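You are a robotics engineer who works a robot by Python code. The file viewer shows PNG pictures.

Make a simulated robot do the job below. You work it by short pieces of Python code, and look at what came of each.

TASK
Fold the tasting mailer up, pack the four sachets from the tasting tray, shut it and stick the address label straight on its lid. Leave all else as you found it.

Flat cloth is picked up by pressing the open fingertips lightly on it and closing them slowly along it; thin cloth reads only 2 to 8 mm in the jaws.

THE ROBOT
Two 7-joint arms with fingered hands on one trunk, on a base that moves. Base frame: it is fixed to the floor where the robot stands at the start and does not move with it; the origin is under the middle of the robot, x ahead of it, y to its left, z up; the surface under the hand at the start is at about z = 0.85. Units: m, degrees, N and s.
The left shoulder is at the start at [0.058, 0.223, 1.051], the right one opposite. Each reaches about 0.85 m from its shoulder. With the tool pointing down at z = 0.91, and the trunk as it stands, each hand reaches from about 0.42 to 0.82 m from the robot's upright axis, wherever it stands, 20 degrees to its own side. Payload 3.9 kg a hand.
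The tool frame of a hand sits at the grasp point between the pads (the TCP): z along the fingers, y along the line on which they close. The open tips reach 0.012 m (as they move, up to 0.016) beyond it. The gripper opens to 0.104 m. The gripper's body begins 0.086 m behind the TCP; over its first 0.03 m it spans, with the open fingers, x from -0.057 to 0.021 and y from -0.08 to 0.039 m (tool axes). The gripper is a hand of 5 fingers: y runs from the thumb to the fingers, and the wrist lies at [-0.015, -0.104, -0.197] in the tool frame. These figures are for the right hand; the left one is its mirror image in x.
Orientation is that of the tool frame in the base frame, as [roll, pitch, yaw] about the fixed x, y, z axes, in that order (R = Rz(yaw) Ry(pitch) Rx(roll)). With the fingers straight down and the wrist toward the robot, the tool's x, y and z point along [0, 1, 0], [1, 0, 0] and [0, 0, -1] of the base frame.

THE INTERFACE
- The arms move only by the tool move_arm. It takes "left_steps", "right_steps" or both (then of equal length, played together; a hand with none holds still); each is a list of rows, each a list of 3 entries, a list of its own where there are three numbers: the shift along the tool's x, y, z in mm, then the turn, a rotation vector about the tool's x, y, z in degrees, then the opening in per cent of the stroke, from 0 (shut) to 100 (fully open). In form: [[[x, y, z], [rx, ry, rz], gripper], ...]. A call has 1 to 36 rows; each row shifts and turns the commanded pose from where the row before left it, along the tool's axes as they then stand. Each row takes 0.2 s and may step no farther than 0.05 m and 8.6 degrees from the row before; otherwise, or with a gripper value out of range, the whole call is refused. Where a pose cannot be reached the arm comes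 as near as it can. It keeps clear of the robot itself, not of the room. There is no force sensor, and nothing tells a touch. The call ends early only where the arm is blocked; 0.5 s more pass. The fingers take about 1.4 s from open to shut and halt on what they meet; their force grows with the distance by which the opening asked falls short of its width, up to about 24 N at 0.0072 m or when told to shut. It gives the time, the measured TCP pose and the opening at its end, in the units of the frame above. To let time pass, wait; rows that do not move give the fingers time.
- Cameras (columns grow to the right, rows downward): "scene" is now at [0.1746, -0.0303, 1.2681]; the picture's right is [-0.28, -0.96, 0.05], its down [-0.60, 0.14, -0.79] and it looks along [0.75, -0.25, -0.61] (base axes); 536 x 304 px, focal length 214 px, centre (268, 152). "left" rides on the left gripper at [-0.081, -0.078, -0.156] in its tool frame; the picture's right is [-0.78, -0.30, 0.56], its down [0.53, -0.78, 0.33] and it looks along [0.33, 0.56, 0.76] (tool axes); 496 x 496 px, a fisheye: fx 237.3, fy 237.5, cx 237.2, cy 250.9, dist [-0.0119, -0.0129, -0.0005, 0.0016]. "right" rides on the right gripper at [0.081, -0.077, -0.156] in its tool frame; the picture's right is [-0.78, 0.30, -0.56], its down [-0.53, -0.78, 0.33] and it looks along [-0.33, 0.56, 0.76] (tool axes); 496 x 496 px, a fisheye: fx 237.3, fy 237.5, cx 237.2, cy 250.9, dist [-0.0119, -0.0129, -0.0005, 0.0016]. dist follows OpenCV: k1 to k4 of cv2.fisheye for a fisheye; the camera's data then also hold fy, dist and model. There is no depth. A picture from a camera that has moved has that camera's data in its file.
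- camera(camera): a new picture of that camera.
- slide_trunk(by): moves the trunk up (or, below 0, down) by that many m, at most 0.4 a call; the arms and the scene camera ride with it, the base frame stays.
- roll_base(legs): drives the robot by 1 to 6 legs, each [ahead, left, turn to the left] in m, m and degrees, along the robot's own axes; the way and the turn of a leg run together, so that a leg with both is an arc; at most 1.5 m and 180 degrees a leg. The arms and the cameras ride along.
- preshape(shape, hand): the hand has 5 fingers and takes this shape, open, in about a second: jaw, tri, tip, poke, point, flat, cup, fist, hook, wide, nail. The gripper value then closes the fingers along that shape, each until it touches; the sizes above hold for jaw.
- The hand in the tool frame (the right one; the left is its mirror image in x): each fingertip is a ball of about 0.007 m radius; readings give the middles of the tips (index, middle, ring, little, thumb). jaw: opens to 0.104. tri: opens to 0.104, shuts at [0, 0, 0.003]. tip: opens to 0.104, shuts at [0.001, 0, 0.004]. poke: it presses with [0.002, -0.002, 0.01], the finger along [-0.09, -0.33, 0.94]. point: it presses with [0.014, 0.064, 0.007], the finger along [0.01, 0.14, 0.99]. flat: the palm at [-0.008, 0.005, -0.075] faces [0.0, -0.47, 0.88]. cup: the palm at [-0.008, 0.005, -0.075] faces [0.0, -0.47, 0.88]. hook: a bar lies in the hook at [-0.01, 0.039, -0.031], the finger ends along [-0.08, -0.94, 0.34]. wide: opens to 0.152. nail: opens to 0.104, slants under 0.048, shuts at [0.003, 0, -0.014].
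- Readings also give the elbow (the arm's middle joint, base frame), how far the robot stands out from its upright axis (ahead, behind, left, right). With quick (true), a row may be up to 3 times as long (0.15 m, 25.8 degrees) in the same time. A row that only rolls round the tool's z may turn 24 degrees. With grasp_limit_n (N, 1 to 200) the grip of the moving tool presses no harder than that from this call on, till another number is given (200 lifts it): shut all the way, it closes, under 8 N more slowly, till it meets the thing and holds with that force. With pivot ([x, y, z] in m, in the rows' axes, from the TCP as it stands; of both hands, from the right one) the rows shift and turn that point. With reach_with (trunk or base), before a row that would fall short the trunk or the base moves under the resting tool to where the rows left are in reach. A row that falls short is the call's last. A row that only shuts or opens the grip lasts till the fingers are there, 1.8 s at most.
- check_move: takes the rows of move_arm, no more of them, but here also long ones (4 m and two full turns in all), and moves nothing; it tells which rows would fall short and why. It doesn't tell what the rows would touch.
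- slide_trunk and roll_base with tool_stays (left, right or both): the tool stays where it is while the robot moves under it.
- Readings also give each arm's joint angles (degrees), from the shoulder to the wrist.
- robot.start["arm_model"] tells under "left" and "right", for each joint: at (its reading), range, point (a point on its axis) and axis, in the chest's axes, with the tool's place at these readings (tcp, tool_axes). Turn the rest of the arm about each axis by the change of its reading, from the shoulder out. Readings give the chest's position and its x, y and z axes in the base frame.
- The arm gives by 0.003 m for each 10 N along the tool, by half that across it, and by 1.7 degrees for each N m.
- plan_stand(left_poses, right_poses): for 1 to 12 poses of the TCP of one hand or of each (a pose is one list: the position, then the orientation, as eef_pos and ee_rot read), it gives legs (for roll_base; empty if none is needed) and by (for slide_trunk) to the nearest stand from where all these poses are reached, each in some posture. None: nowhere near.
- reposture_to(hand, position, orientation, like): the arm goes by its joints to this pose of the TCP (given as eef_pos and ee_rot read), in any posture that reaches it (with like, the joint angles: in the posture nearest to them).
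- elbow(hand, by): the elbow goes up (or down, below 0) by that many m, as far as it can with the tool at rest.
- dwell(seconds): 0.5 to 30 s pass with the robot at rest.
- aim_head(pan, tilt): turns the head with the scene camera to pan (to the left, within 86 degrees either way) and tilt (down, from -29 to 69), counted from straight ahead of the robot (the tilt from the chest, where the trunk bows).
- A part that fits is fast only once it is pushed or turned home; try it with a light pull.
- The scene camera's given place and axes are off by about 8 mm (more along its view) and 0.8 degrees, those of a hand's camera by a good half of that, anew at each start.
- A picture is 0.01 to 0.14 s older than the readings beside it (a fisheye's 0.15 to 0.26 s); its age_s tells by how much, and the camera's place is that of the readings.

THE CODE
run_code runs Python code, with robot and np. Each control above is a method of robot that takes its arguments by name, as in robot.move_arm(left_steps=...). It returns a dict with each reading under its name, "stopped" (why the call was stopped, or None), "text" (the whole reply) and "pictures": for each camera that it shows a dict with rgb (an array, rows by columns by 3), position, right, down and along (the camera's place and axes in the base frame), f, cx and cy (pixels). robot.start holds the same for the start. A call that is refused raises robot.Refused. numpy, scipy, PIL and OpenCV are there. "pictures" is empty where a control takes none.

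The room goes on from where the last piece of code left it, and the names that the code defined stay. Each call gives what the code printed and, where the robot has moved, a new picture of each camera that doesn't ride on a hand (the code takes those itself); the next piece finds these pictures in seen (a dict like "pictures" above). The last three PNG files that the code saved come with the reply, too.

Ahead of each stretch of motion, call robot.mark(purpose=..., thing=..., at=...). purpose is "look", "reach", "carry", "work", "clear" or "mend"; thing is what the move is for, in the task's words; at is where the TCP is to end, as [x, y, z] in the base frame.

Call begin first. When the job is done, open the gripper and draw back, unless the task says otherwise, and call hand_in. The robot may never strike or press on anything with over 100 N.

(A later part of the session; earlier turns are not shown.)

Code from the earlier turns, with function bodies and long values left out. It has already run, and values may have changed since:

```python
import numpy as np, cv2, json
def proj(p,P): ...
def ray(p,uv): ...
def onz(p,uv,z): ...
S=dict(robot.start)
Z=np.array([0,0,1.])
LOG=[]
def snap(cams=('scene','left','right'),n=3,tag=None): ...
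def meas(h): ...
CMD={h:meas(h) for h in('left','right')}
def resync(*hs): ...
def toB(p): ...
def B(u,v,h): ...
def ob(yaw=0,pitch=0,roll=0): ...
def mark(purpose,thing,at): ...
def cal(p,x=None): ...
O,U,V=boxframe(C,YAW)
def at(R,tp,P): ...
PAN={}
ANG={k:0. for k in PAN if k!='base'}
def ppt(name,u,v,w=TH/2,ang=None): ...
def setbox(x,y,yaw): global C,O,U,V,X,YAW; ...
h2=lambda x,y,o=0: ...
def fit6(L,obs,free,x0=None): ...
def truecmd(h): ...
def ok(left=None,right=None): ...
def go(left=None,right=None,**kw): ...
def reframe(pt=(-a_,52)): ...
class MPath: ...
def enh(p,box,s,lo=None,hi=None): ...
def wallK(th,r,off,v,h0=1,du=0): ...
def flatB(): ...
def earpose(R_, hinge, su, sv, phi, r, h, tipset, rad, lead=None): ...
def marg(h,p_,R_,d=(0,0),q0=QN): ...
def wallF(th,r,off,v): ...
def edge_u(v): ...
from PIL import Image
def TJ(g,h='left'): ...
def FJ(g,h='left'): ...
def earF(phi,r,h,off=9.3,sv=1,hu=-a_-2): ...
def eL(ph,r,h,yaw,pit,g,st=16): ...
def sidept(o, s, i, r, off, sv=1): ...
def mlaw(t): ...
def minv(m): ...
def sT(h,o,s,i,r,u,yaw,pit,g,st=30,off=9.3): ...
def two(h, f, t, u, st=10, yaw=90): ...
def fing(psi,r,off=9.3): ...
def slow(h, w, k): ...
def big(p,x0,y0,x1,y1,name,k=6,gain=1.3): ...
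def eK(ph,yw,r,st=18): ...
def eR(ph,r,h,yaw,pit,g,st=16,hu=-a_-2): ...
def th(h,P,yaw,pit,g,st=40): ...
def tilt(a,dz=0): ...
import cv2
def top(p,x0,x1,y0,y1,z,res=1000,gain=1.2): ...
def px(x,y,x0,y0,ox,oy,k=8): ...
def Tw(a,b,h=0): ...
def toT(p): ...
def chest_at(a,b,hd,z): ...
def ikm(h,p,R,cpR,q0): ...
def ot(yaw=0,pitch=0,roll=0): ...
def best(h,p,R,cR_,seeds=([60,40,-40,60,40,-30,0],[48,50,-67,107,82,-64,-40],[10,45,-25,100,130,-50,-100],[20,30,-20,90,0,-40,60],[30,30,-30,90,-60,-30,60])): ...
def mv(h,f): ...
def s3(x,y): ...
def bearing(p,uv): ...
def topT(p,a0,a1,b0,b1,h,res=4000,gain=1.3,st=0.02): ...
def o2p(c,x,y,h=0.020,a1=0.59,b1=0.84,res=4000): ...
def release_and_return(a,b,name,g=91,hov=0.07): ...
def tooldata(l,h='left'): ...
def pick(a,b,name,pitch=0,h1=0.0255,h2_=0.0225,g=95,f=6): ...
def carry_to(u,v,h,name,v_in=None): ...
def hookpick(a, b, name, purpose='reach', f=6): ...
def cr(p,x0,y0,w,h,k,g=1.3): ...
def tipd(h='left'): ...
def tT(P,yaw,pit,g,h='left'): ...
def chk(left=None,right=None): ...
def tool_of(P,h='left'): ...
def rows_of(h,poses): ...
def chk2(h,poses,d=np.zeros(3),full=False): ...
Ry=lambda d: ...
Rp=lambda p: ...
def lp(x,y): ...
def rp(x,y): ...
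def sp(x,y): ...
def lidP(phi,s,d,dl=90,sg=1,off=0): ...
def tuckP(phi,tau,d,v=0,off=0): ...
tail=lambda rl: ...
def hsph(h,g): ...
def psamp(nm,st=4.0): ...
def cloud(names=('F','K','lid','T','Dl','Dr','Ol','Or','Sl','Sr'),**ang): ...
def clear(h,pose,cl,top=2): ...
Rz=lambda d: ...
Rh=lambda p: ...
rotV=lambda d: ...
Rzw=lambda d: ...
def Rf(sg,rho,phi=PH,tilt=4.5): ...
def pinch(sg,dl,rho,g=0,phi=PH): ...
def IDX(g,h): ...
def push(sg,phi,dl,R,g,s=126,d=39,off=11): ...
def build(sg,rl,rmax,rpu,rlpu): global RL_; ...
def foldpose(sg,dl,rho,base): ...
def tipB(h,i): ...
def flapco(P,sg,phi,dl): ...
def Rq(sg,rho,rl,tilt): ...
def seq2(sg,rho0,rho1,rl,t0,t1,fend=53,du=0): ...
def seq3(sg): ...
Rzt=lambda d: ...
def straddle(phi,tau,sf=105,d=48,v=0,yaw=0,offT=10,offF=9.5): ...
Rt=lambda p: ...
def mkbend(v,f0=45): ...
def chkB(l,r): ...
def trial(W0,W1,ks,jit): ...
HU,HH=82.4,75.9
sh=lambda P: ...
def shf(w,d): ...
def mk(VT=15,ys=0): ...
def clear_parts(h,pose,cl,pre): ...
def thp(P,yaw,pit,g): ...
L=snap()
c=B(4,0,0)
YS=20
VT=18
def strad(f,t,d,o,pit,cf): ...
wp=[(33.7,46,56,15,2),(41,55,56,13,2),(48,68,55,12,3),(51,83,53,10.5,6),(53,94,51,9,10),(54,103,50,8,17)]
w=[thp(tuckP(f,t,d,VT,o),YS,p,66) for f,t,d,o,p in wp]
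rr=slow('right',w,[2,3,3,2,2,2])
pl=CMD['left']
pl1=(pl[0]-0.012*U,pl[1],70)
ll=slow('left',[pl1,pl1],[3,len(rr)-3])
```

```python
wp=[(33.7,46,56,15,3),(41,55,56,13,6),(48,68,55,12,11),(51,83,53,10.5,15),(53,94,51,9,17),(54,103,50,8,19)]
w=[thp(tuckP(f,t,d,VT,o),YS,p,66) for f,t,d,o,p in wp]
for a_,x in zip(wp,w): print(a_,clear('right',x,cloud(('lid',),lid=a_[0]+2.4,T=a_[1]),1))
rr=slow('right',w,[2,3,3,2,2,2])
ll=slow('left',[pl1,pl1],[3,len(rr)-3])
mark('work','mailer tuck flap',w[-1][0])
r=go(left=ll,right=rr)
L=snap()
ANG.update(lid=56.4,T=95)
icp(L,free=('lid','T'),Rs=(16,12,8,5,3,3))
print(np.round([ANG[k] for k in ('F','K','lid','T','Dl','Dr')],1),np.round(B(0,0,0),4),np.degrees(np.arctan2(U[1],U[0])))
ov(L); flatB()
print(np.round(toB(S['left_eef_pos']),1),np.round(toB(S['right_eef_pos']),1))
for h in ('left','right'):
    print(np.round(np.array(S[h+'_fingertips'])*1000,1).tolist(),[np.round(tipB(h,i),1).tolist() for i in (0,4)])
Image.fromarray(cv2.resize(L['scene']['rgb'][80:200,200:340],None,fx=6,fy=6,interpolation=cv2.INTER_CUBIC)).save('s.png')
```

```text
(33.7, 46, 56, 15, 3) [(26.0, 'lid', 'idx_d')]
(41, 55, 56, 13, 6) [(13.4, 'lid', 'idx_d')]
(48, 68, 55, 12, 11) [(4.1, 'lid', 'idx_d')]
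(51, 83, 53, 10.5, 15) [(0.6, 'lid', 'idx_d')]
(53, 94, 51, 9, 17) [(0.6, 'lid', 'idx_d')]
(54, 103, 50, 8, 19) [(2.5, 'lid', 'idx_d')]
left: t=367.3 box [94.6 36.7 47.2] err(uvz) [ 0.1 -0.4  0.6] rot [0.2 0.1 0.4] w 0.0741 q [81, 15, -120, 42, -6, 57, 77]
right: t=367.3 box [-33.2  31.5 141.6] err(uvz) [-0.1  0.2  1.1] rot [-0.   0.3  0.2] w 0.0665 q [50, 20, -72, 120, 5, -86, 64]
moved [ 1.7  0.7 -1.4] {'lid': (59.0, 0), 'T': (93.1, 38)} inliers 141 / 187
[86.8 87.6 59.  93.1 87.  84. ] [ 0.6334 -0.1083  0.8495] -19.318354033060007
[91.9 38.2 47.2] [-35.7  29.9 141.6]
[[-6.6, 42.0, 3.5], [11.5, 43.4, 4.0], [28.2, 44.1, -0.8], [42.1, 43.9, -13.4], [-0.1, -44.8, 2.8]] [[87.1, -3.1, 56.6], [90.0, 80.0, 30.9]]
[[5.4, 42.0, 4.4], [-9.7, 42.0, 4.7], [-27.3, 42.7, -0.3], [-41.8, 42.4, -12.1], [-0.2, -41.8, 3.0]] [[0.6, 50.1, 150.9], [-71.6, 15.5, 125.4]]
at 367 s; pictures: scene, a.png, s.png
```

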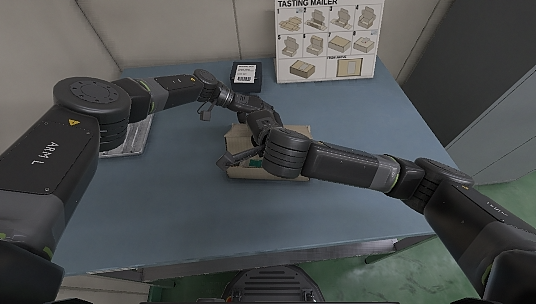

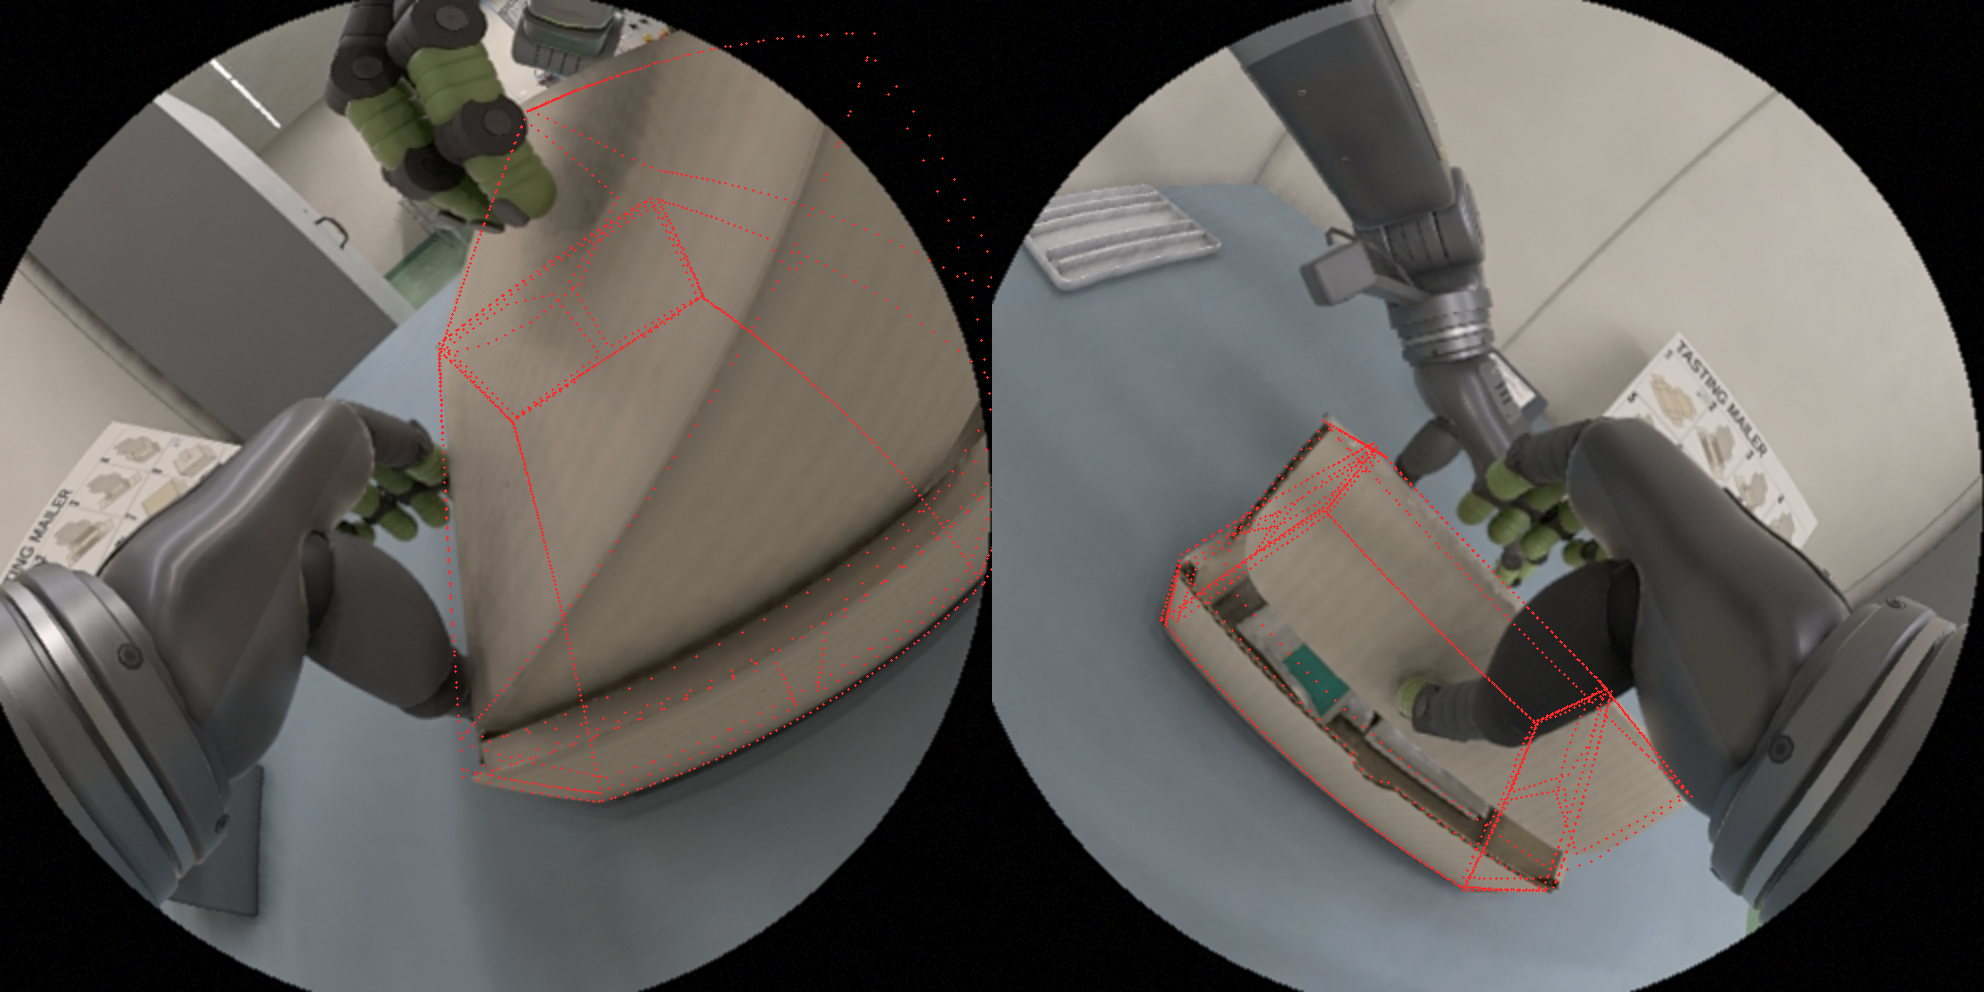

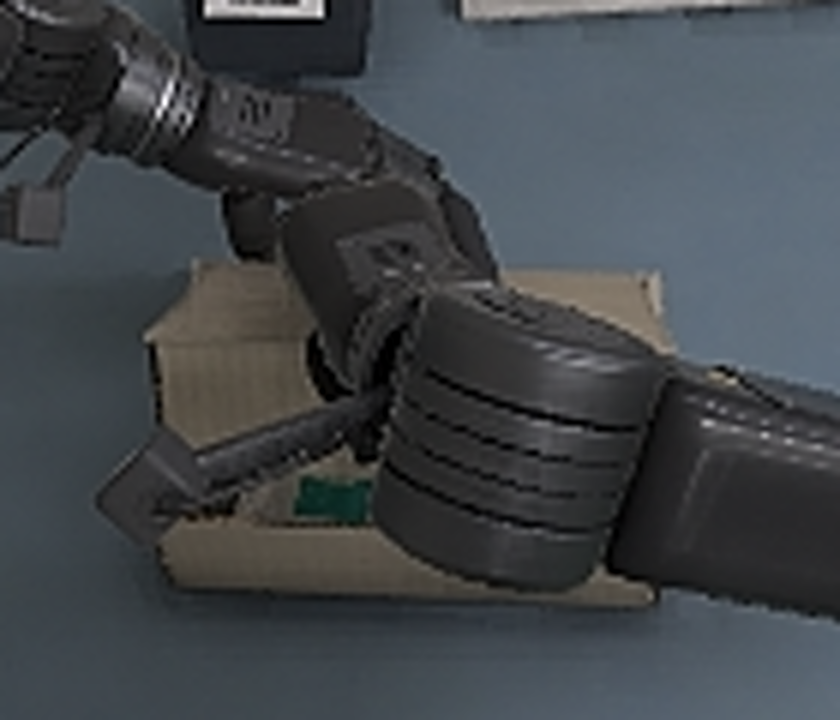

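```python
ANG.update(K=89.5,lid=57,T=94)
icp(L,free=('lid','T','K','F'),Rs=(8,5,3,3))
print(np.round([ANG[k] for k in ('F','K','lid','T','Dl','Dr')],1),np.round(B(0,0,0),4),np.degrees(np.arctan2(U[1],U[0])))
hg=np.array(ppt('lid',154.3,0)); cr_=np.array(ppt('lid',309.5,0)); tp=np.array(ppt('T',381,0))
print(PAN['F'])
ft=np.array(ppt('F',-154.3,0)); print('hinge',hg,'crease',cr_,'tip',tp,'Ftop',ft,np.linalg.norm(tp-hg),np.linalg.norm(ft-hg))
im=cv2.resize(L['right']['rgb'],None,fx=4,fy=4,interpolation=cv2.INTER_CUBIC).copy()
im=np.clip(im*1.4,0,255).astype(np.uint8)
for nm,col in (('T',(255,0,0)),('F',(0,255,255))):
    poly=np.array(PAN[nm][3],float)
    for a_,b_ in zip(poly,np.roll(poly,-1,0)):
        for t in np.linspace(0,1,max(2,int(np.linalg.norm(b_-a_)/5))):
            q=a_+(b_-a_)*t; uv=np.ravel(proj(L['right'],B(*ppt(nm,q[0],q[1]))))
            cv2.circle(im,(int((uv[0]+0.5)*4),int((uv[1]+0.5)*4)),2,col,-1)
Image.fromarray(im[780:1850,280:1450]).save('a.png')
flatB()
print([np.round(tipB('right',i),1).tolist() for i in (0,4)])
```

```text
moved [ 0.8  0.6 -0.9] {'lid': (64.6, 0), 'T': (86.7, 34), 'K': (83.0, 0), 'F': (85.2, 30)} inliers 154 / 178
[85.2 83.  64.6 86.7 87.  84. ] [ 0.6343 -0.108   0.8495] -20.185438063610214
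('base', (-79.3, 0), (0, 1, 0), [(-79.3, -120.3), (-79.3, 120.3), (-154.3, 120.3), (np.float64(-154.3), np.float64(10.5)), (np.float64(-149.05), np.float64(9.093266739736606)), (np.float64(-145.2067332602634), np.float64(5.250000000000001)), (np.float64(-143.8), np.float64(6.429395695523604e-16)), (np.float64(-145.2067332602634), np.float64(-5.249999999999997)), (np.float64(-149.05), np.float64(-9.093266739736604)), (np.float64(-154.3), np.float64(-10.5)), (-154.3, -120.3)])
hinge [88.4247417   0.         75.44285788] crease [-42.6007105    0.         158.62561376] tip [-84.30042648   0.         100.54477625] Ftop [-85.53098773   0.          75.7407171 ] 174.5396517420218 173.95598443565018
[[-0.9, 49.5, 150.9], [-72.5, 13.9, 125.4]]
at 367 s; pictures: a.png
```

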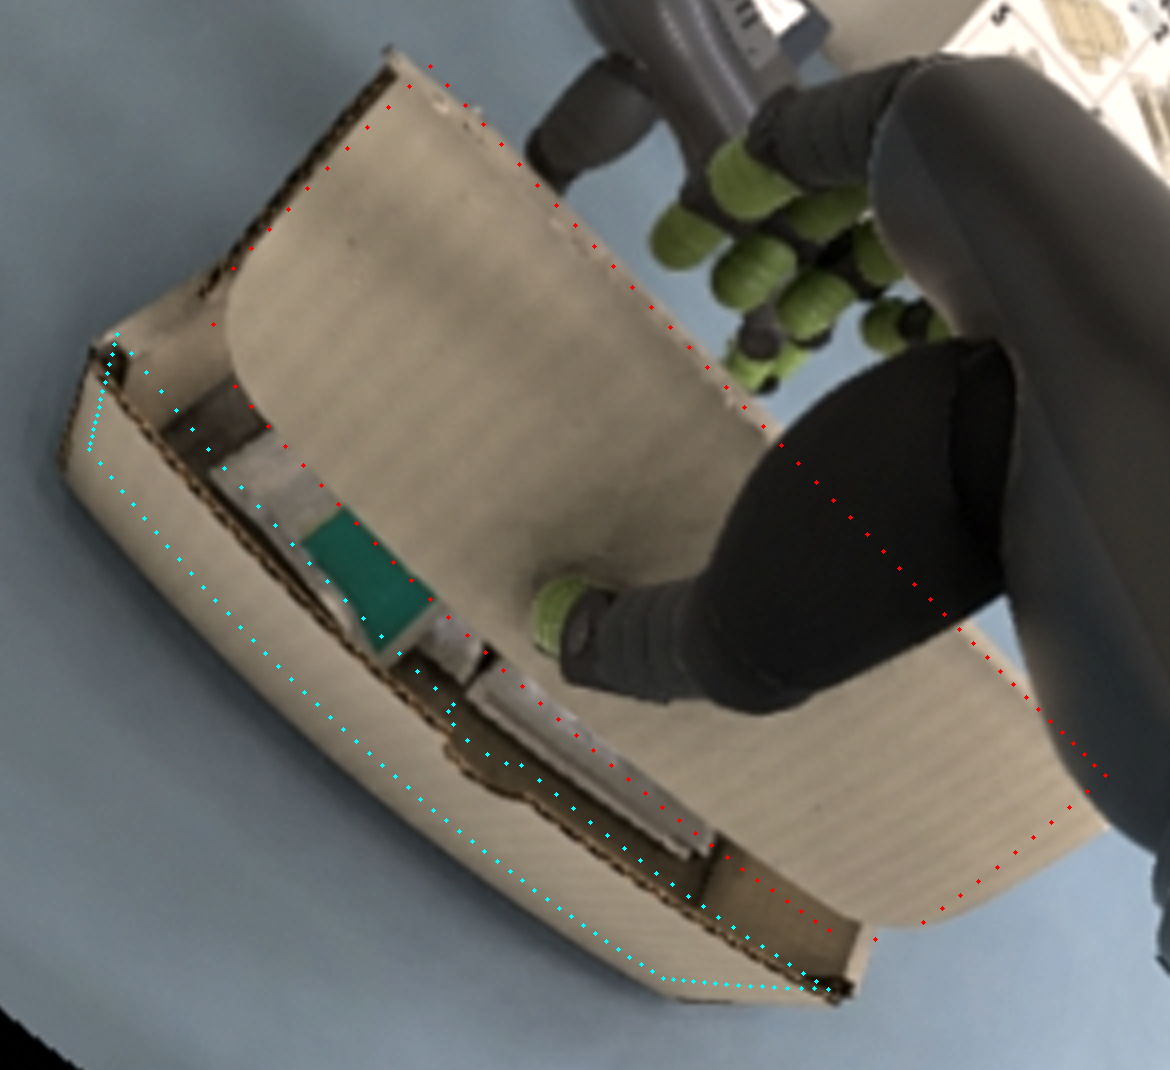

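```python
from scipy.optimize import least_squares
def r4(x,y): return ((x+280)/4-0.5,(y+780)/4-0.5)
def l2(x,y): return ((x+0.5)/2-0.5,(y+0.5)/2-0.5)
def s6(x,y): return (200+(x+0.5)/6-0.5,80+(y+0.5)/6-0.5)
def model(x):
    cx,cy,yaw,K,phi,tau,F=x; k=np.radians(K); f=np.radians(phi); e=np.radians(phi+tau); ff=np.radians(F)
    hg=np.array([79.3+75*np.cos(k),1+75*np.sin(k)]); cr=hg+155.2*np.array([-np.sin(f),np.cos(f)]); tp=cr+71.5*np.array([-np.sin(e),np.cos(e)])
    ft=np.array([-79.3-75*np.cos(ff),1+75*np.sin(ff)]); fb=np.array([-80.0,0.3])
    c,s=np.cos(np.radians(yaw)),np.sin(np.radians(yaw))
    W=lambda q,v: np.array([cx+(c*q[0]-s*v)/1000,cy+(s*q[0]+c*v)/1000,0.8495+q[1]/1000])
    return dict(hg=hg,cr=cr,tp=tp,ft=ft,fb=fb),W
def dline(pic,uv,A,Bq):
    o,d=pic['position'],np.ravel(ray(pic,uv))[-3:]
    o=np.array(o); n=np.cross(Bq-A,A-o); n/=np.linalg.norm(n)
    return 237*(n@d)/np.linalg.norm(d)
print(ray(L['right'],(200,300)))
obsL=[('right','fb',[r4(100,520),r4(250,680),r4(450,850),r4(640,985)]),('right','ft',[r4(125,400),r4(250,547),r4(400,697),r4(600,852),r4(780,965)]),('right','tp',[r4(290,440),r4(440,600),r4(560,700),r4(715,830),r4(820,900)]),('right','cr',[r4(410,70),r4(540,190),r4(700,360),r4(970,635)]),('left','hg',[l2(480,715),l2(460,560),l2(445,400)])]
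def resid(x):
    m,W=model(x); out=[]
    for cam,k,pts in obsL:
        for uv in pts: out.append(dline(L[cam],uv,W(m[k],-100),W(m[k],100)))
    for uv in [l2(520,675),l2(620,540),l2(740,350),l2(815,160)]: out.append(0.5*dline(L['left'],uv,W(m['hg'],112.5),W(m['cr'],112.5)))
    for cam,q,v,uv,wt in [('right',m['ft'],0,r4(484,767),1),('left',np.array([79.3,0]),123.5,l2(600,800),1),('scene',m['fb'],122,s6(172,587),0.7),('scene',m['fb'],-122,s6(657,603),0.7),('scene',m['cr'],112,s6(145,342),0.7),('scene',m['hg'],-112,s6(645,277),0.5)]:
        out+=list(wt*(np.ravel(proj(L[cam],W(q,v)))-np.array(uv)))
    return np.array(out)
x0=[0.6334,-0.1083,-19.3,89,56.6,93,87]
sol=least_squares(resid,x0,x_scale=[0.001,0.001,0.3,1,1,1,1],loss='soft_l1')
print(np.round(sol.x,4)); print(np.round(sol.fun,1))
m,W=model(sol.x); print(m,np.linalg.norm(m['tp']-m['hg']),np.linalg.norm(m['ft']-m['hg']))
```

```text
[ 0.6125683  -0.28622162 -0.73677491]
[  0.6275  -0.1078 -18.6685  87.7673  54.7896 100.4898  85.4866]
[ 1.1  0.9  0.3  1.5 -0.4  0.3  1.  -0.4 -1.5 -0.5  0.9 -0.6  0.6 -0.2
  2.2 -0.9 -0.3  0.3  2.1 -0.4 -0.9  1.3  0.6 -1.1  0.6  1.1  0.2  7.2
 -1.7 -1.   0.4 -2.6  1.9 -0.5 -0.5 -1.5  0.4]
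{'hg': array([82.22183056, 75.94306443]), 'cr': array([-44.58288104, 165.42828732]), 'tp': array([-74.48373397, 100.48070081]), 'ft': array([-85.20187182,  75.76742545]), 'fb': array([-80. ,   0.3])} 158.61503570895846 167.42379450748095
at 367 s; pictures: none, as the robot has not moved
```

```python
Lraw=L
Lc={k:cal(L[k]) for k in ('left','right','scene')}
for k in Lc: print(k,np.round((np.array(Lc[k]['position'])-np.array(L[k]['position']))*1000,1),np.round(np.ravel(proj(Lc[k],B(-80,0,76)))-np.ravel(proj(L[k],B(-80,0,76))),1))
L=dict(Lc)
def resid2(x):
    m,W=model(x); out=list(resid(x))
    p,R=meas('right'); t=p+R@np.array(S['right_fingertips'][4])
    e=np.radians(x[4]+x[5]); c,s=np.cos(np.radians(x[2])),np.sin(np.radians(x[2]))
    n=np.array([c*np.cos(e),s*np.cos(e),np.sin(e)])
    out.append(0.7*((t-W(m['cr'],0))@n*1000-7.5))
    return np.array(out)
sol=least_squares(resid2,x0,x_scale=[0.001,0.001,0.3,1,1,1,1],loss='soft_l1')
print(np.round(sol.x,4)); print(np.round(sol.fun,1))
m,W=model(sol.x); print(m,np.linalg.norm(m['tp']-m['hg']),np.linalg.norm(m['ft']-m['hg']))
L=Lraw
```

```text
left [ 3.5 -2.6 -3.2] [ 3.3 -6. ]
right [ 5.9 -2.6 -0.4] [-4.5  4.5]
scene [-0.8 -1.4 -7.9] [1.8 0.4]
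[  0.6338  -0.1091 -18.4314  91.5324  53.9356 104.5869  85.7645]
[ 0.3  0.3  0.   1.5 -0.7  0.1  1.  -0.2 -1.1 -0.7  0.8 -0.5  0.9  0.1
  1.  -2.1 -1.5 -0.5  1.4 -0.7 -0.7  1.3  0.  -2.4 -1.  -0.1 -0.9  3.2
  0.5  0.3 -0.1 -1.   0.7  0.1 -1.1 -0.8  0.1 -0.5]
{'hg': array([77.29429422, 75.97317617]), 'cr': array([-48.16260001, 167.3384195 ]), 'tp': array([-74.34128174, 100.80326621]), 'ft': array([-84.83920232,  75.79516855]), 'fb': array([-80. ,   0.3])} 153.65507237998574 162.13359425231326
at 367 s; pictures: none, as the robot has not moved
```

```python
setbox(0.6338,-0.1091,-18.43)
ANG.update(F=86,K=91,lid=53,T=104.5)
resync('right')
p0,R0=CMD['right'][:2]
def rot_about(pose,P,ang):
    Q=rotV(ang); return (P+Q@(pose[0]-P),Q@pose[1],pose[2])
thumb=p0+R0@np.array(S['right_fingertips'][4])
a0=(p0,R0,66); a1=rot_about(a0,thumb,-4.5); Hn=B(77.8,0,76)
rr=[rot_about(rot_about(a0,thumb,-2.5),Hn,0.5),rot_about(a1,Hn,2)]+[rot_about(a1,Hn,x) for x in (4.5,7,9.5,11.5,13.3)]
for x,f in ((rr[1],56),(rr[-1],67.3)):
    print(np.round(toB(x[0]+x[1]@np.array(S['right_fingertips'][4])),1),np.round(toB(x[0]+x[1]@np.array(S['right_fingertips'][0])),1),clear('right',x,cloud(('F','T','lid'),lid=f-1),3))
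mark('work','mailer tuck flap',rr[-1][0])
r=go(right=rr)
L=snap()
Image.fromarray(np.clip(1.3*cv2.resize(L['right']['rgb'][190:470,60:370],None,fx=4,fy=4,interpolation=cv2.INTER_CUBIC),0,255).astype(np.uint8)).save('r.png')
Image.fromarray(cv2.resize(L['left']['rgb'],None,fx=2,fy=2,interpolation=cv2.INTER_CUBIC)).save('l.png')
for h in ('left','right'):
    print(np.round(np.array(S[h+'_fingertips'])*1000,1).tolist(),[np.round(tipB(h,i),1).tolist() for i in (0,4)])
```

```text
[-73.6  17.3 120.1] [1.000e-01 5.080e+01 1.425e+02] [(-2.7, 'T', 'th_d'), (0.5, 'lid', 'idx_d'), (34.9, 'F', 'th_d')]
[-79.3  17.3  89.6] [-11.4  50.8 126. ] [(-2.4, 'T', 'th_d'), (0.4, 'lid', 'idx_d'), (4.1, 'F', 'th_d')]
right: t=369.3 box [-46.3  32.6 111.1] err(uvz) [-0.2  1.5 -0.1] rot [ 0.2 -0.1 -0.1] w 0.0671 q [44, 21, -79, 120, -12, -82, 68]
[[-6.2, 44.3, 4.2], [11.5, 43.4, 4.0], [28.2, 44.1, -0.8], [42.1, 43.9, -13.4], [-0.1, -44.8, 2.8]] [[86.9, -5.9, 56.5], [90.7, 79.5, 30.7]]
[[5.4, 42.0, 4.4], [-9.7, 42.0, 4.7], [-27.3, 42.7, -0.3], [-41.8, 42.4, -12.1], [-0.2, -41.8, 3.0]] [[-11.5, 52.1, 126.0], [-79.4, 18.9, 89.4]]
at 369 s; pictures: scene, r.png, l.png
```

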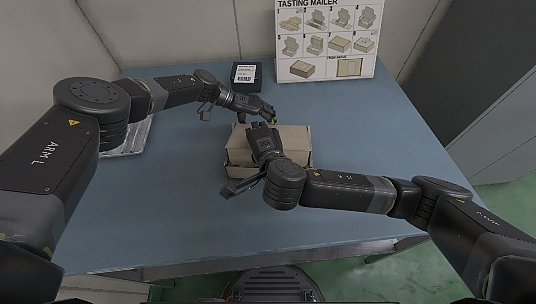

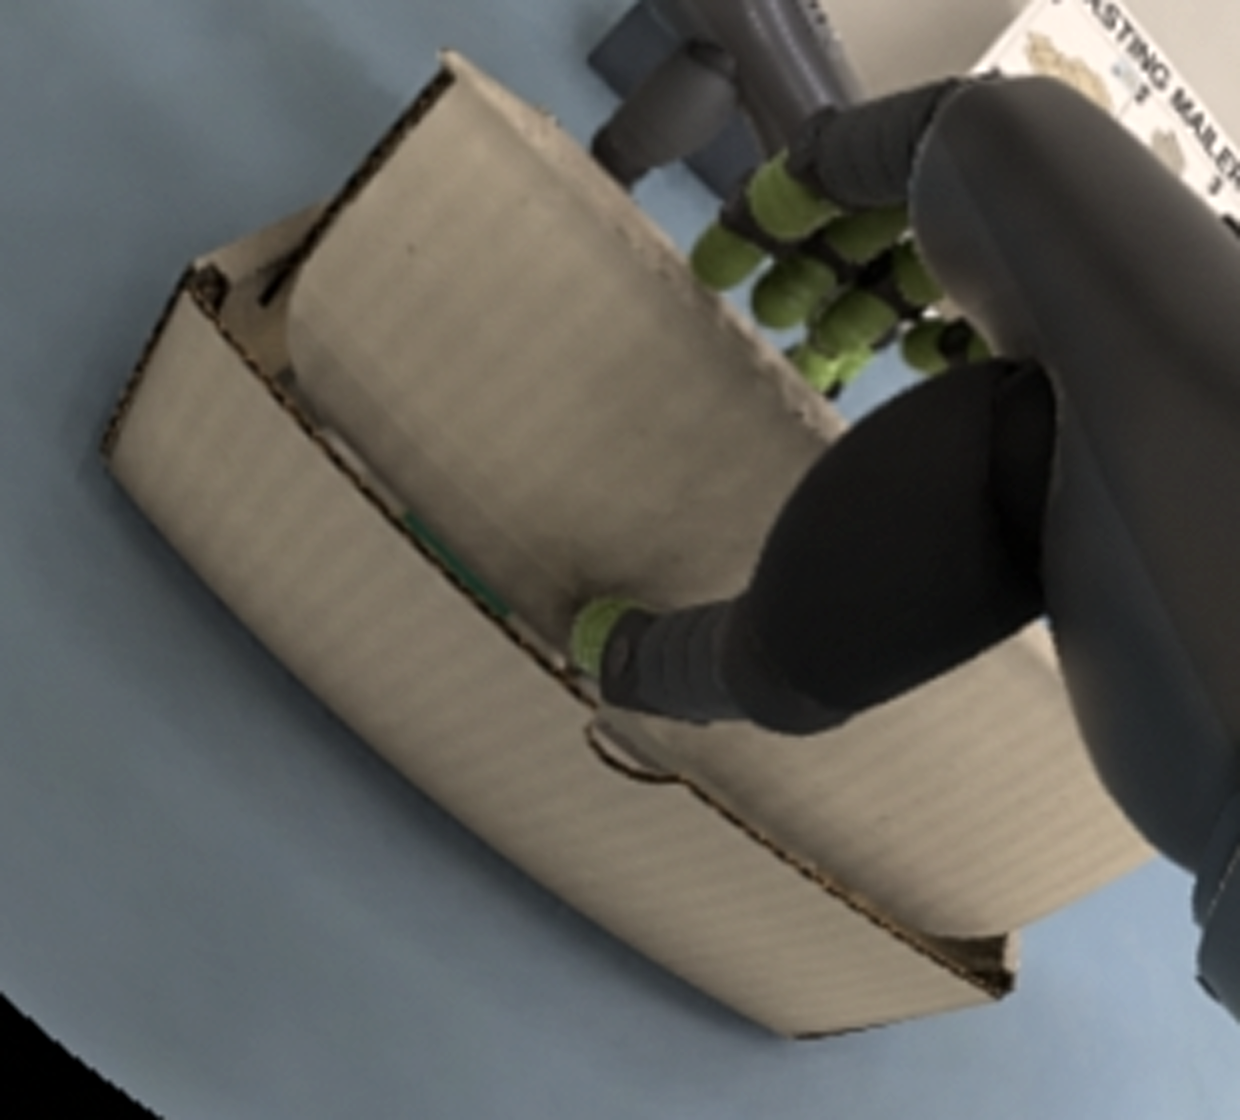

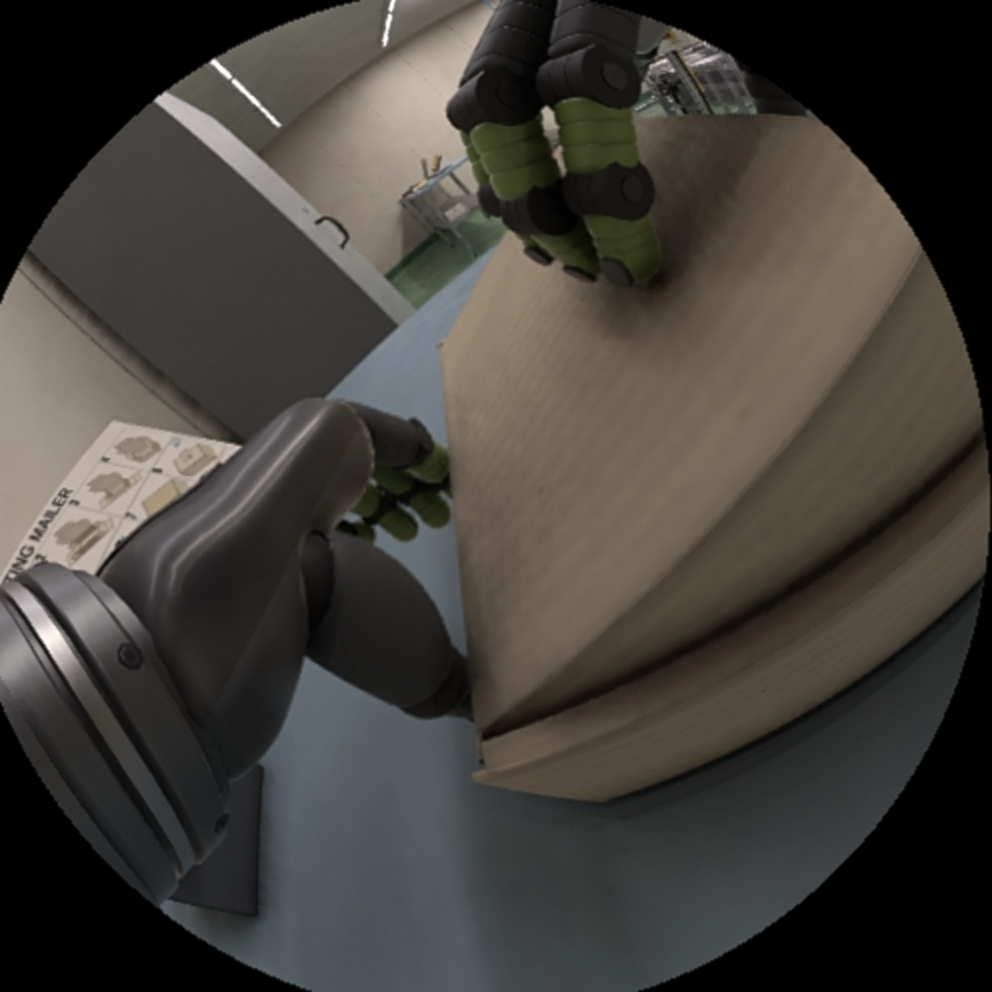

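```python
def fing(f,pit,off,s=104,g=66):
    R=ob(YS,pit,0); ff=np.radians(f)
    P=np.array([78.5-s*np.sin(ff)+off*np.cos(ff),52,76+s*np.cos(ff)+off*np.sin(ff)])
    return (at(R,IDX(g,'right'),B(*P)),R,g)
print(np.round(toB(fing(67.3,27.8,9.5)[0]),1),np.round(toB(CMD['right'][0]),1))
wp=[(68.5,20,9.8),(71,12,10.5),(76,5,11.5),(83,1,12),(89,0,12),(92,0,12)]
w=[fing(*a_) for a_ in wp]
for a_,x in zip(wp,w): print(np.round(toB(x[0]),1),np.round(toB(x[0]+x[1]@TJ(66,'right')/1000),1),clear('right',x,cloud(('F','T'),lid=a_[0]-1,T=min(100,175-a_[0])),2))
rr=slow('right',w+[w[-1]],[1,1,2,2,2,1,3])
mark('work','mailer lid',w[-1][0])
r=go(right=rr)
L=snap()
Image.fromarray(np.clip(1.3*cv2.resize(L['right']['rgb'][130:470,60:400],None,fx=3,fy=3,interpolation=cv2.INTER_CUBIC),0,255).astype(np.uint8)).save('r.png')
Image.fromarray(cv2.resize(L['left']['rgb'],None,fx=2,fy=2,interpolation=cv2.INTER_CUBIC)).save('l.png')
for h in ('left','right'):
    print(np.round(np.array(S[h+'_fingertips'])*1000,1).tolist(),[np.round(tipB(h,i),1).tolist() for i in (0,4)])
```

```text
[-48.2  33.1 108.9] [-46.1  31.2 111.2]
[-50.8  32.5 112.7] [-87.3  19.2  95.6] [(2.5, 'T', 'th_d'), (8.9, 'F', 'th_d')]
[-53.6  32.1 115. ] [-91.9  18.1 103.5] [(8.8, 'T', 'th_d'), (17.5, 'F', 'th_d')]
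[-57.1  32.  112.7] [-96.4  17.7 106.2] [(12.7, 'T', 'th_d'), (21.4, 'F', 'th_d')]
[-60.6  32.  103.9] [-100.3   17.6  100.3] [(14.2, 'T', 'th_d'), (17.9, 'F', 'th_d')]
[-62.5  32.1  93.8] [-102.3   17.6   91. ] [(12.3, 'F', 'th_d'), (17.0, 'T', 'th_d')]
[-63.1  32.1  88.4] [-102.9   17.6   85.6] [(9.9, 'F', 'th_d'), (18.8, 'T', 'th_d')]
right: t=371.8 box [-59.6  32.1  88.6] err(uvz) [3.5 0.  0.2] rot [ 0.4 -0.6 -0.3] w 0.0698 q [48, 15, -69, 112, 19, -92, 60]
[[-6.3, 42.2, 3.9], [11.5, 43.4, 4.0], [28.2, 44.1, -0.8], [42.1, 43.9, -13.4], [-0.1, -44.8, 2.8]] [[85.6, -4.2, 55.1], [90.2, 79.1, 29.5]]
[[5.4, 42.0, 4.4], [-9.7, 42.0, 4.7], [-27.3, 42.7, -0.3], [-42.0, 43.0, -12.0], [-0.2, -41.8, 3.0]] [[-21.9, 51.4, 84.7], [-98.9, 17.8, 85.1]]
at 372 s; pictures: scene, r.png, l.png
```

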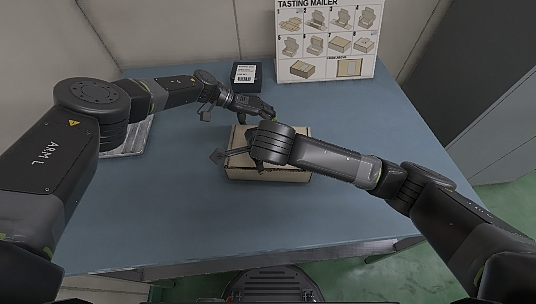

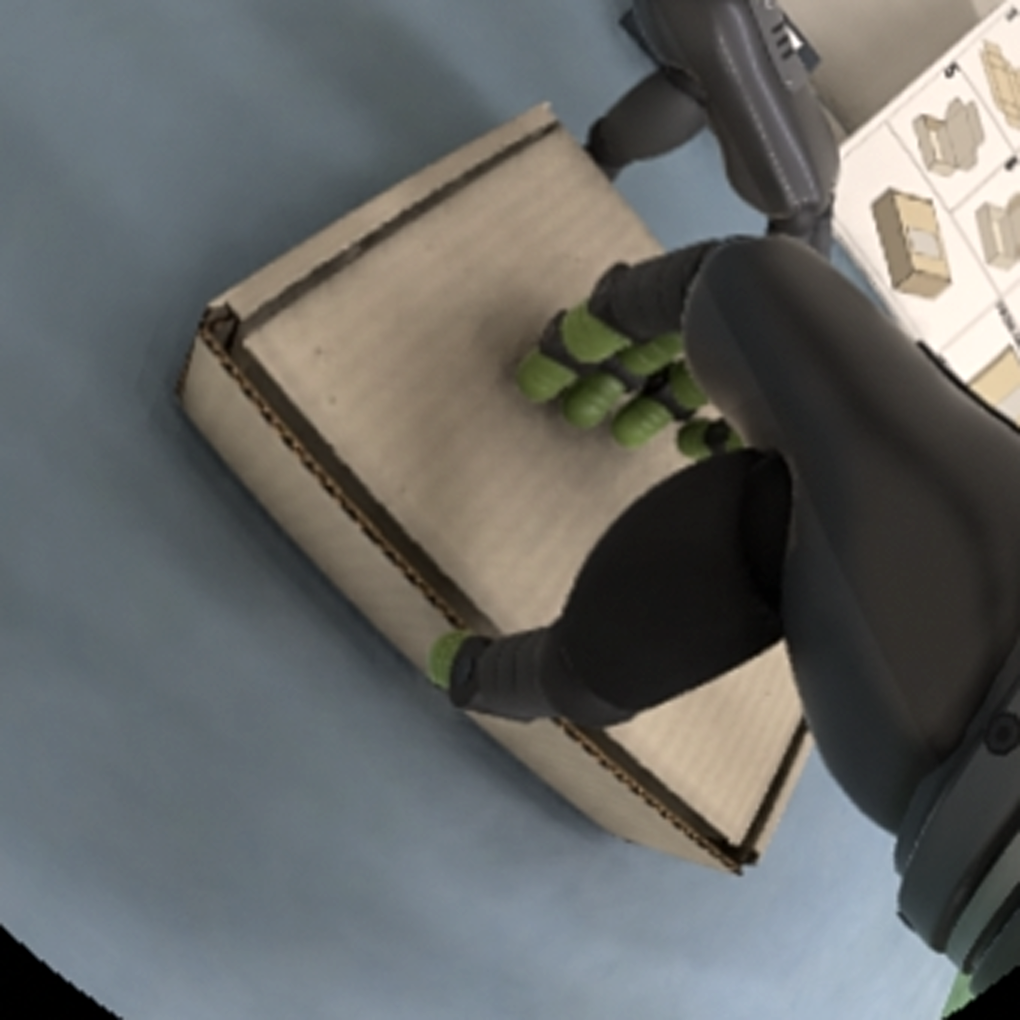

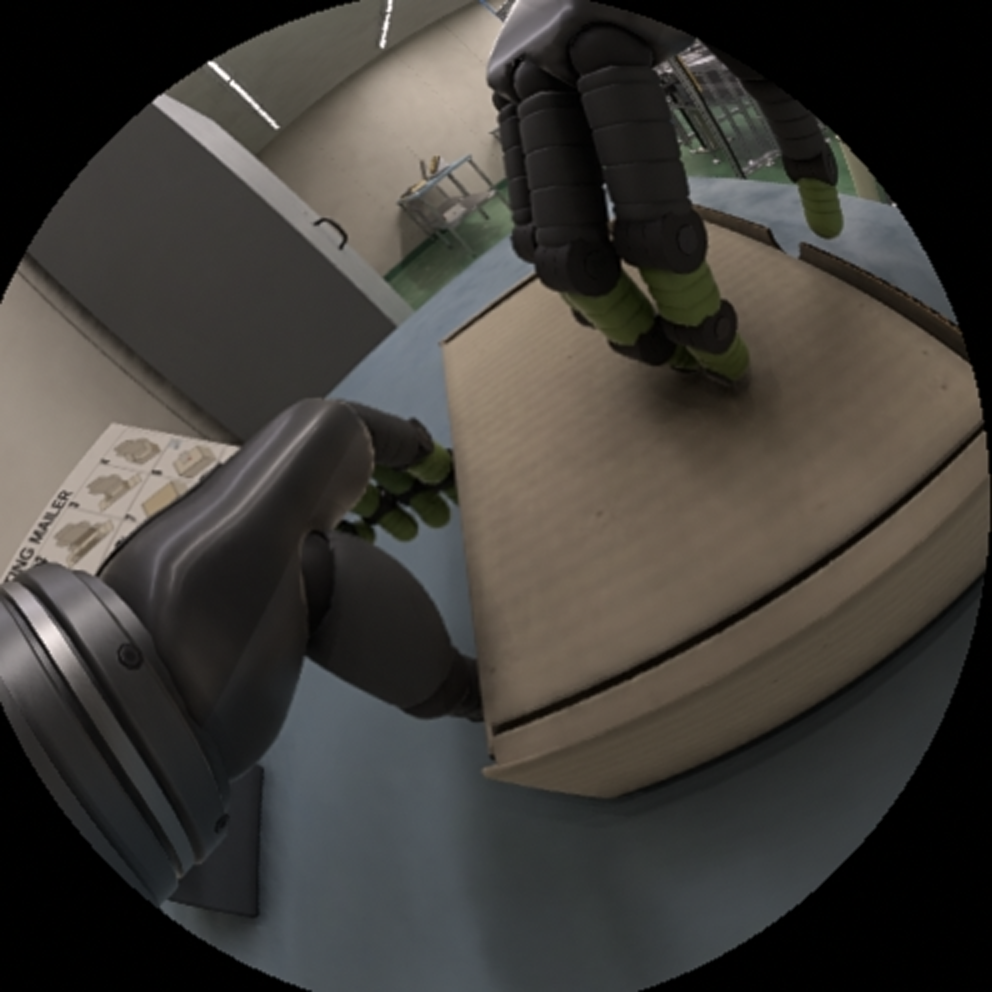

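```python
pc,Rc=CMD['right'][:2]
w=[(pc+0.004*Z,Rc,66),(pc+0.012*Z,Rc,66),(pc+0.045*Z-0.02*V,Rc,60)]
rr=slow('right',w,[2,2,2])
mark('clear','mailer lid',w[-1][0])
r=go(right=rr)
L=snap()
Image.fromarray(np.clip(1.3*cv2.resize(L['right']['rgb'][130:470,60:400],None,fx=3,fy=3,interpolation=cv2.INTER_CUBIC),0,255).astype(np.uint8)).save('r.png')
Image.fromarray(cv2.resize(L['left']['rgb'],None,fx=2,fy=2,interpolation=cv2.INTER_CUBIC)).save('l.png')
```

```text
right: t=373.5 box [-60.4  12.9 131.9] err(uvz) [ 2.7  0.8 -1.5] rot [ 0.5 -0.5 -0.3] w 0.0612 q [51, 17, -65, 118, 25, -97, 59]
at 374 s; pictures: scene, r.png, l.png
```

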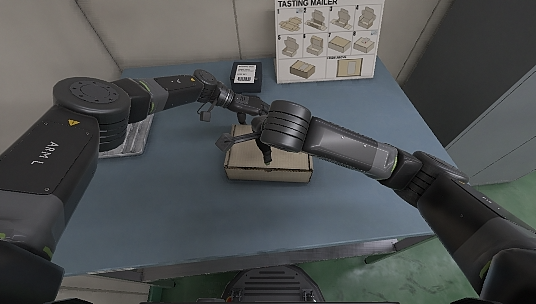

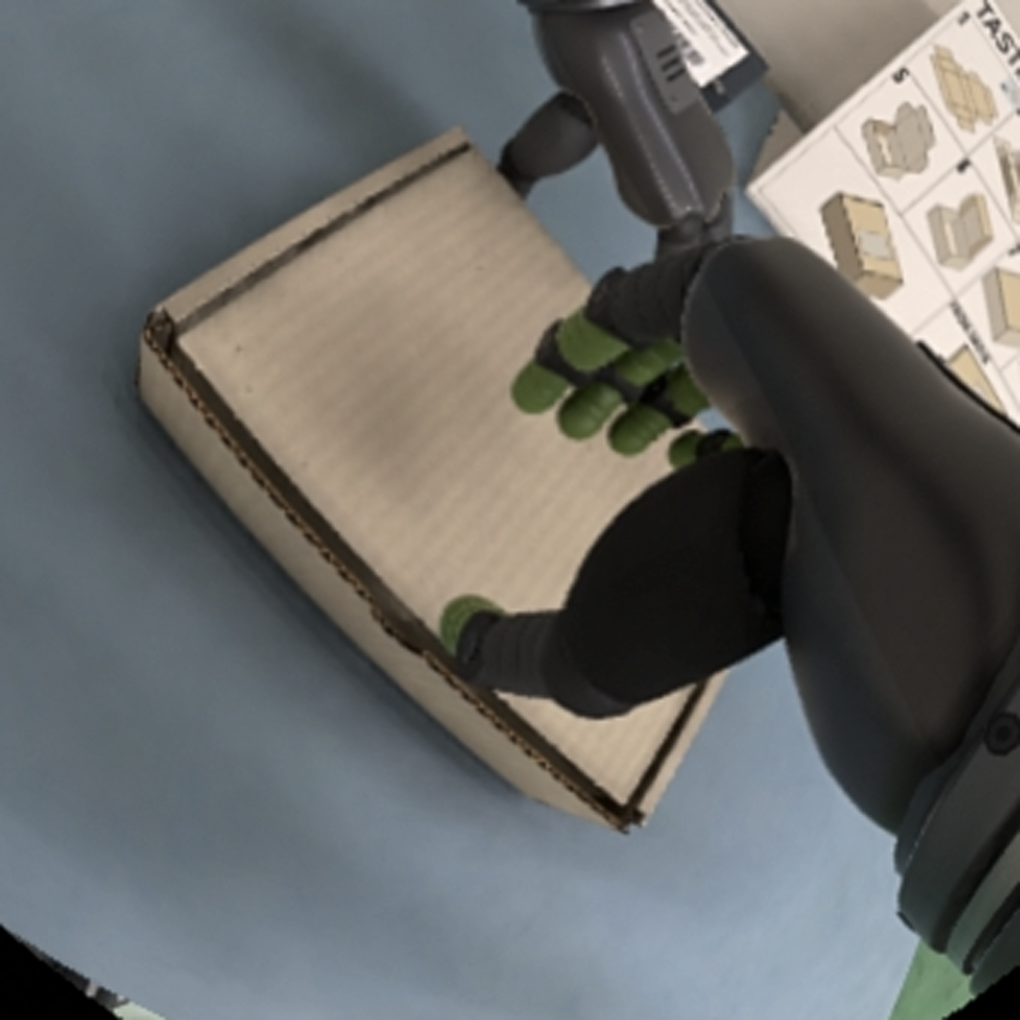

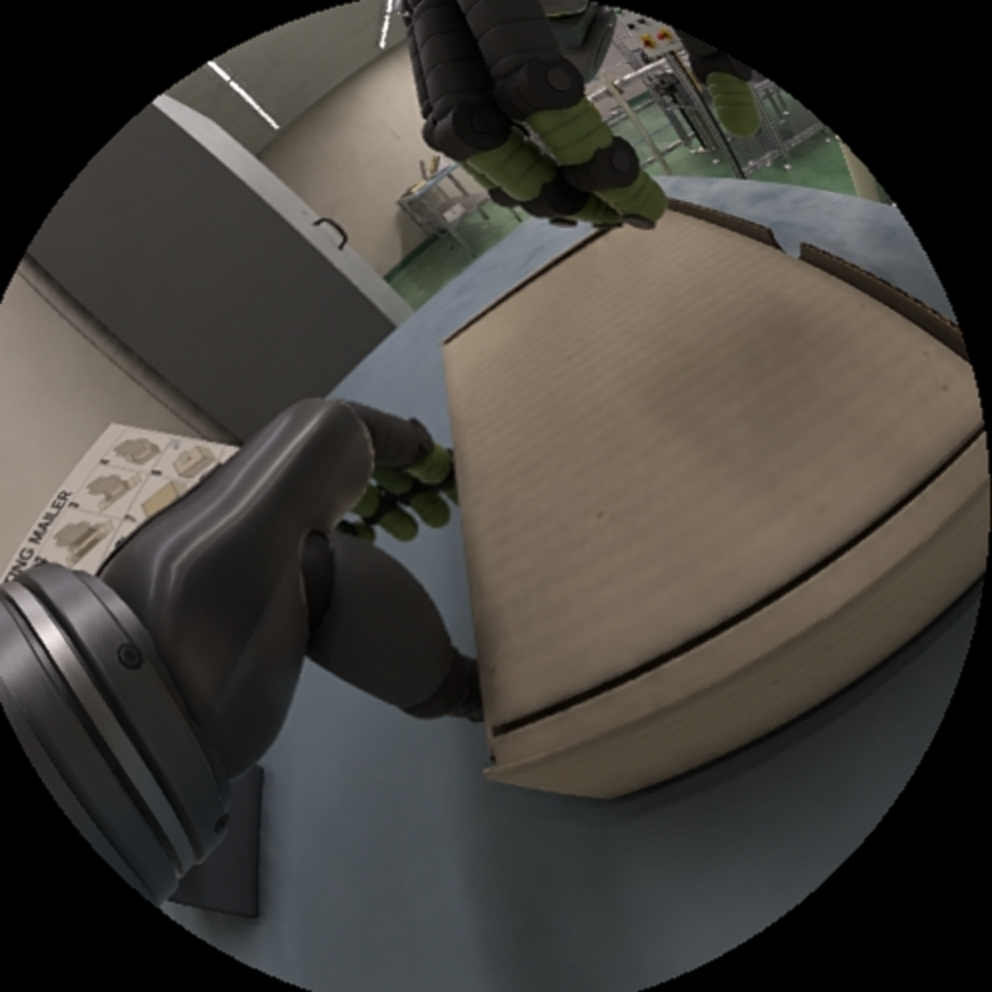

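```python
print(len(LOG),type(LOG),type(LOG[-1]))
def getL(e): return e if isinstance(e,dict) else [x for x in e if isinstance(x,dict)][0]
cardC=Tw(0.69,0.0,0.07); cands=[]
for i,e in enumerate(LOG):
    D=getL(e)
    for c in ('left','right','scene'):
        if c in D:
            p=D[c]; dist=np.linalg.norm(np.array(p['position'])-cardC); uv=np.ravel(proj(p,cardC))
            if (cardC-np.array(p['position']))@np.array(p['along'])>0 and 20<uv[0]<480 and 20<uv[1]<(280 if c=='scene' else 480): cands.append((round(dist,3),i,c,np.round(uv).tolist()))
cands.sort(); print(cands[:14])
ims=[]
for d_,i,c,uv in cands[:12]:
    p=getL(LOG[i])[c]; ims.append(cr(p,int(np.clip(uv[0]-65,0,360)),int(np.clip(uv[1]-65,0,360)),130,130,3,g=1.1))
Image.fromarray(np.vstack([np.hstack(ims[k:k+4]) for k in (0,4,8)])).save('c.png')
```

```text
108 <class 'list'> <class 'dict'>
[(np.float64(0.433), 13, 'right', [276.0, 30.0]), (np.float64(0.503), 62, 'left', [54.0, 321.0]), (np.float64(0.504), 69, 'left', [59.0, 323.0]), (np.float64(0.504), 74, 'left', [60.0, 324.0]), (np.float64(0.508), 93, 'right', [314.0, 229.0]), (np.float64(0.519), 101, 'left', [98.0, 290.0]), (np.float64(0.52), 103, 'left', [97.0, 291.0]), (np.float64(0.523), 102, 'left', [97.0, 289.0]), (np.float64(0.53), 104, 'left', [95.0, 292.0]), (np.float64(0.53), 105, 'left', [95.0, 292.0]), (np.float64(0.531), 92, 'right', [271.0, 192.0]), (np.float64(0.531), 106, 'left', [95.0, 293.0]), (np.float64(0.531), 107, 'left', [94.0, 293.0]), (np.float64(0.545), 65, 'left', [58.0, 279.0])]
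at 374 s; pictures: c.png
```

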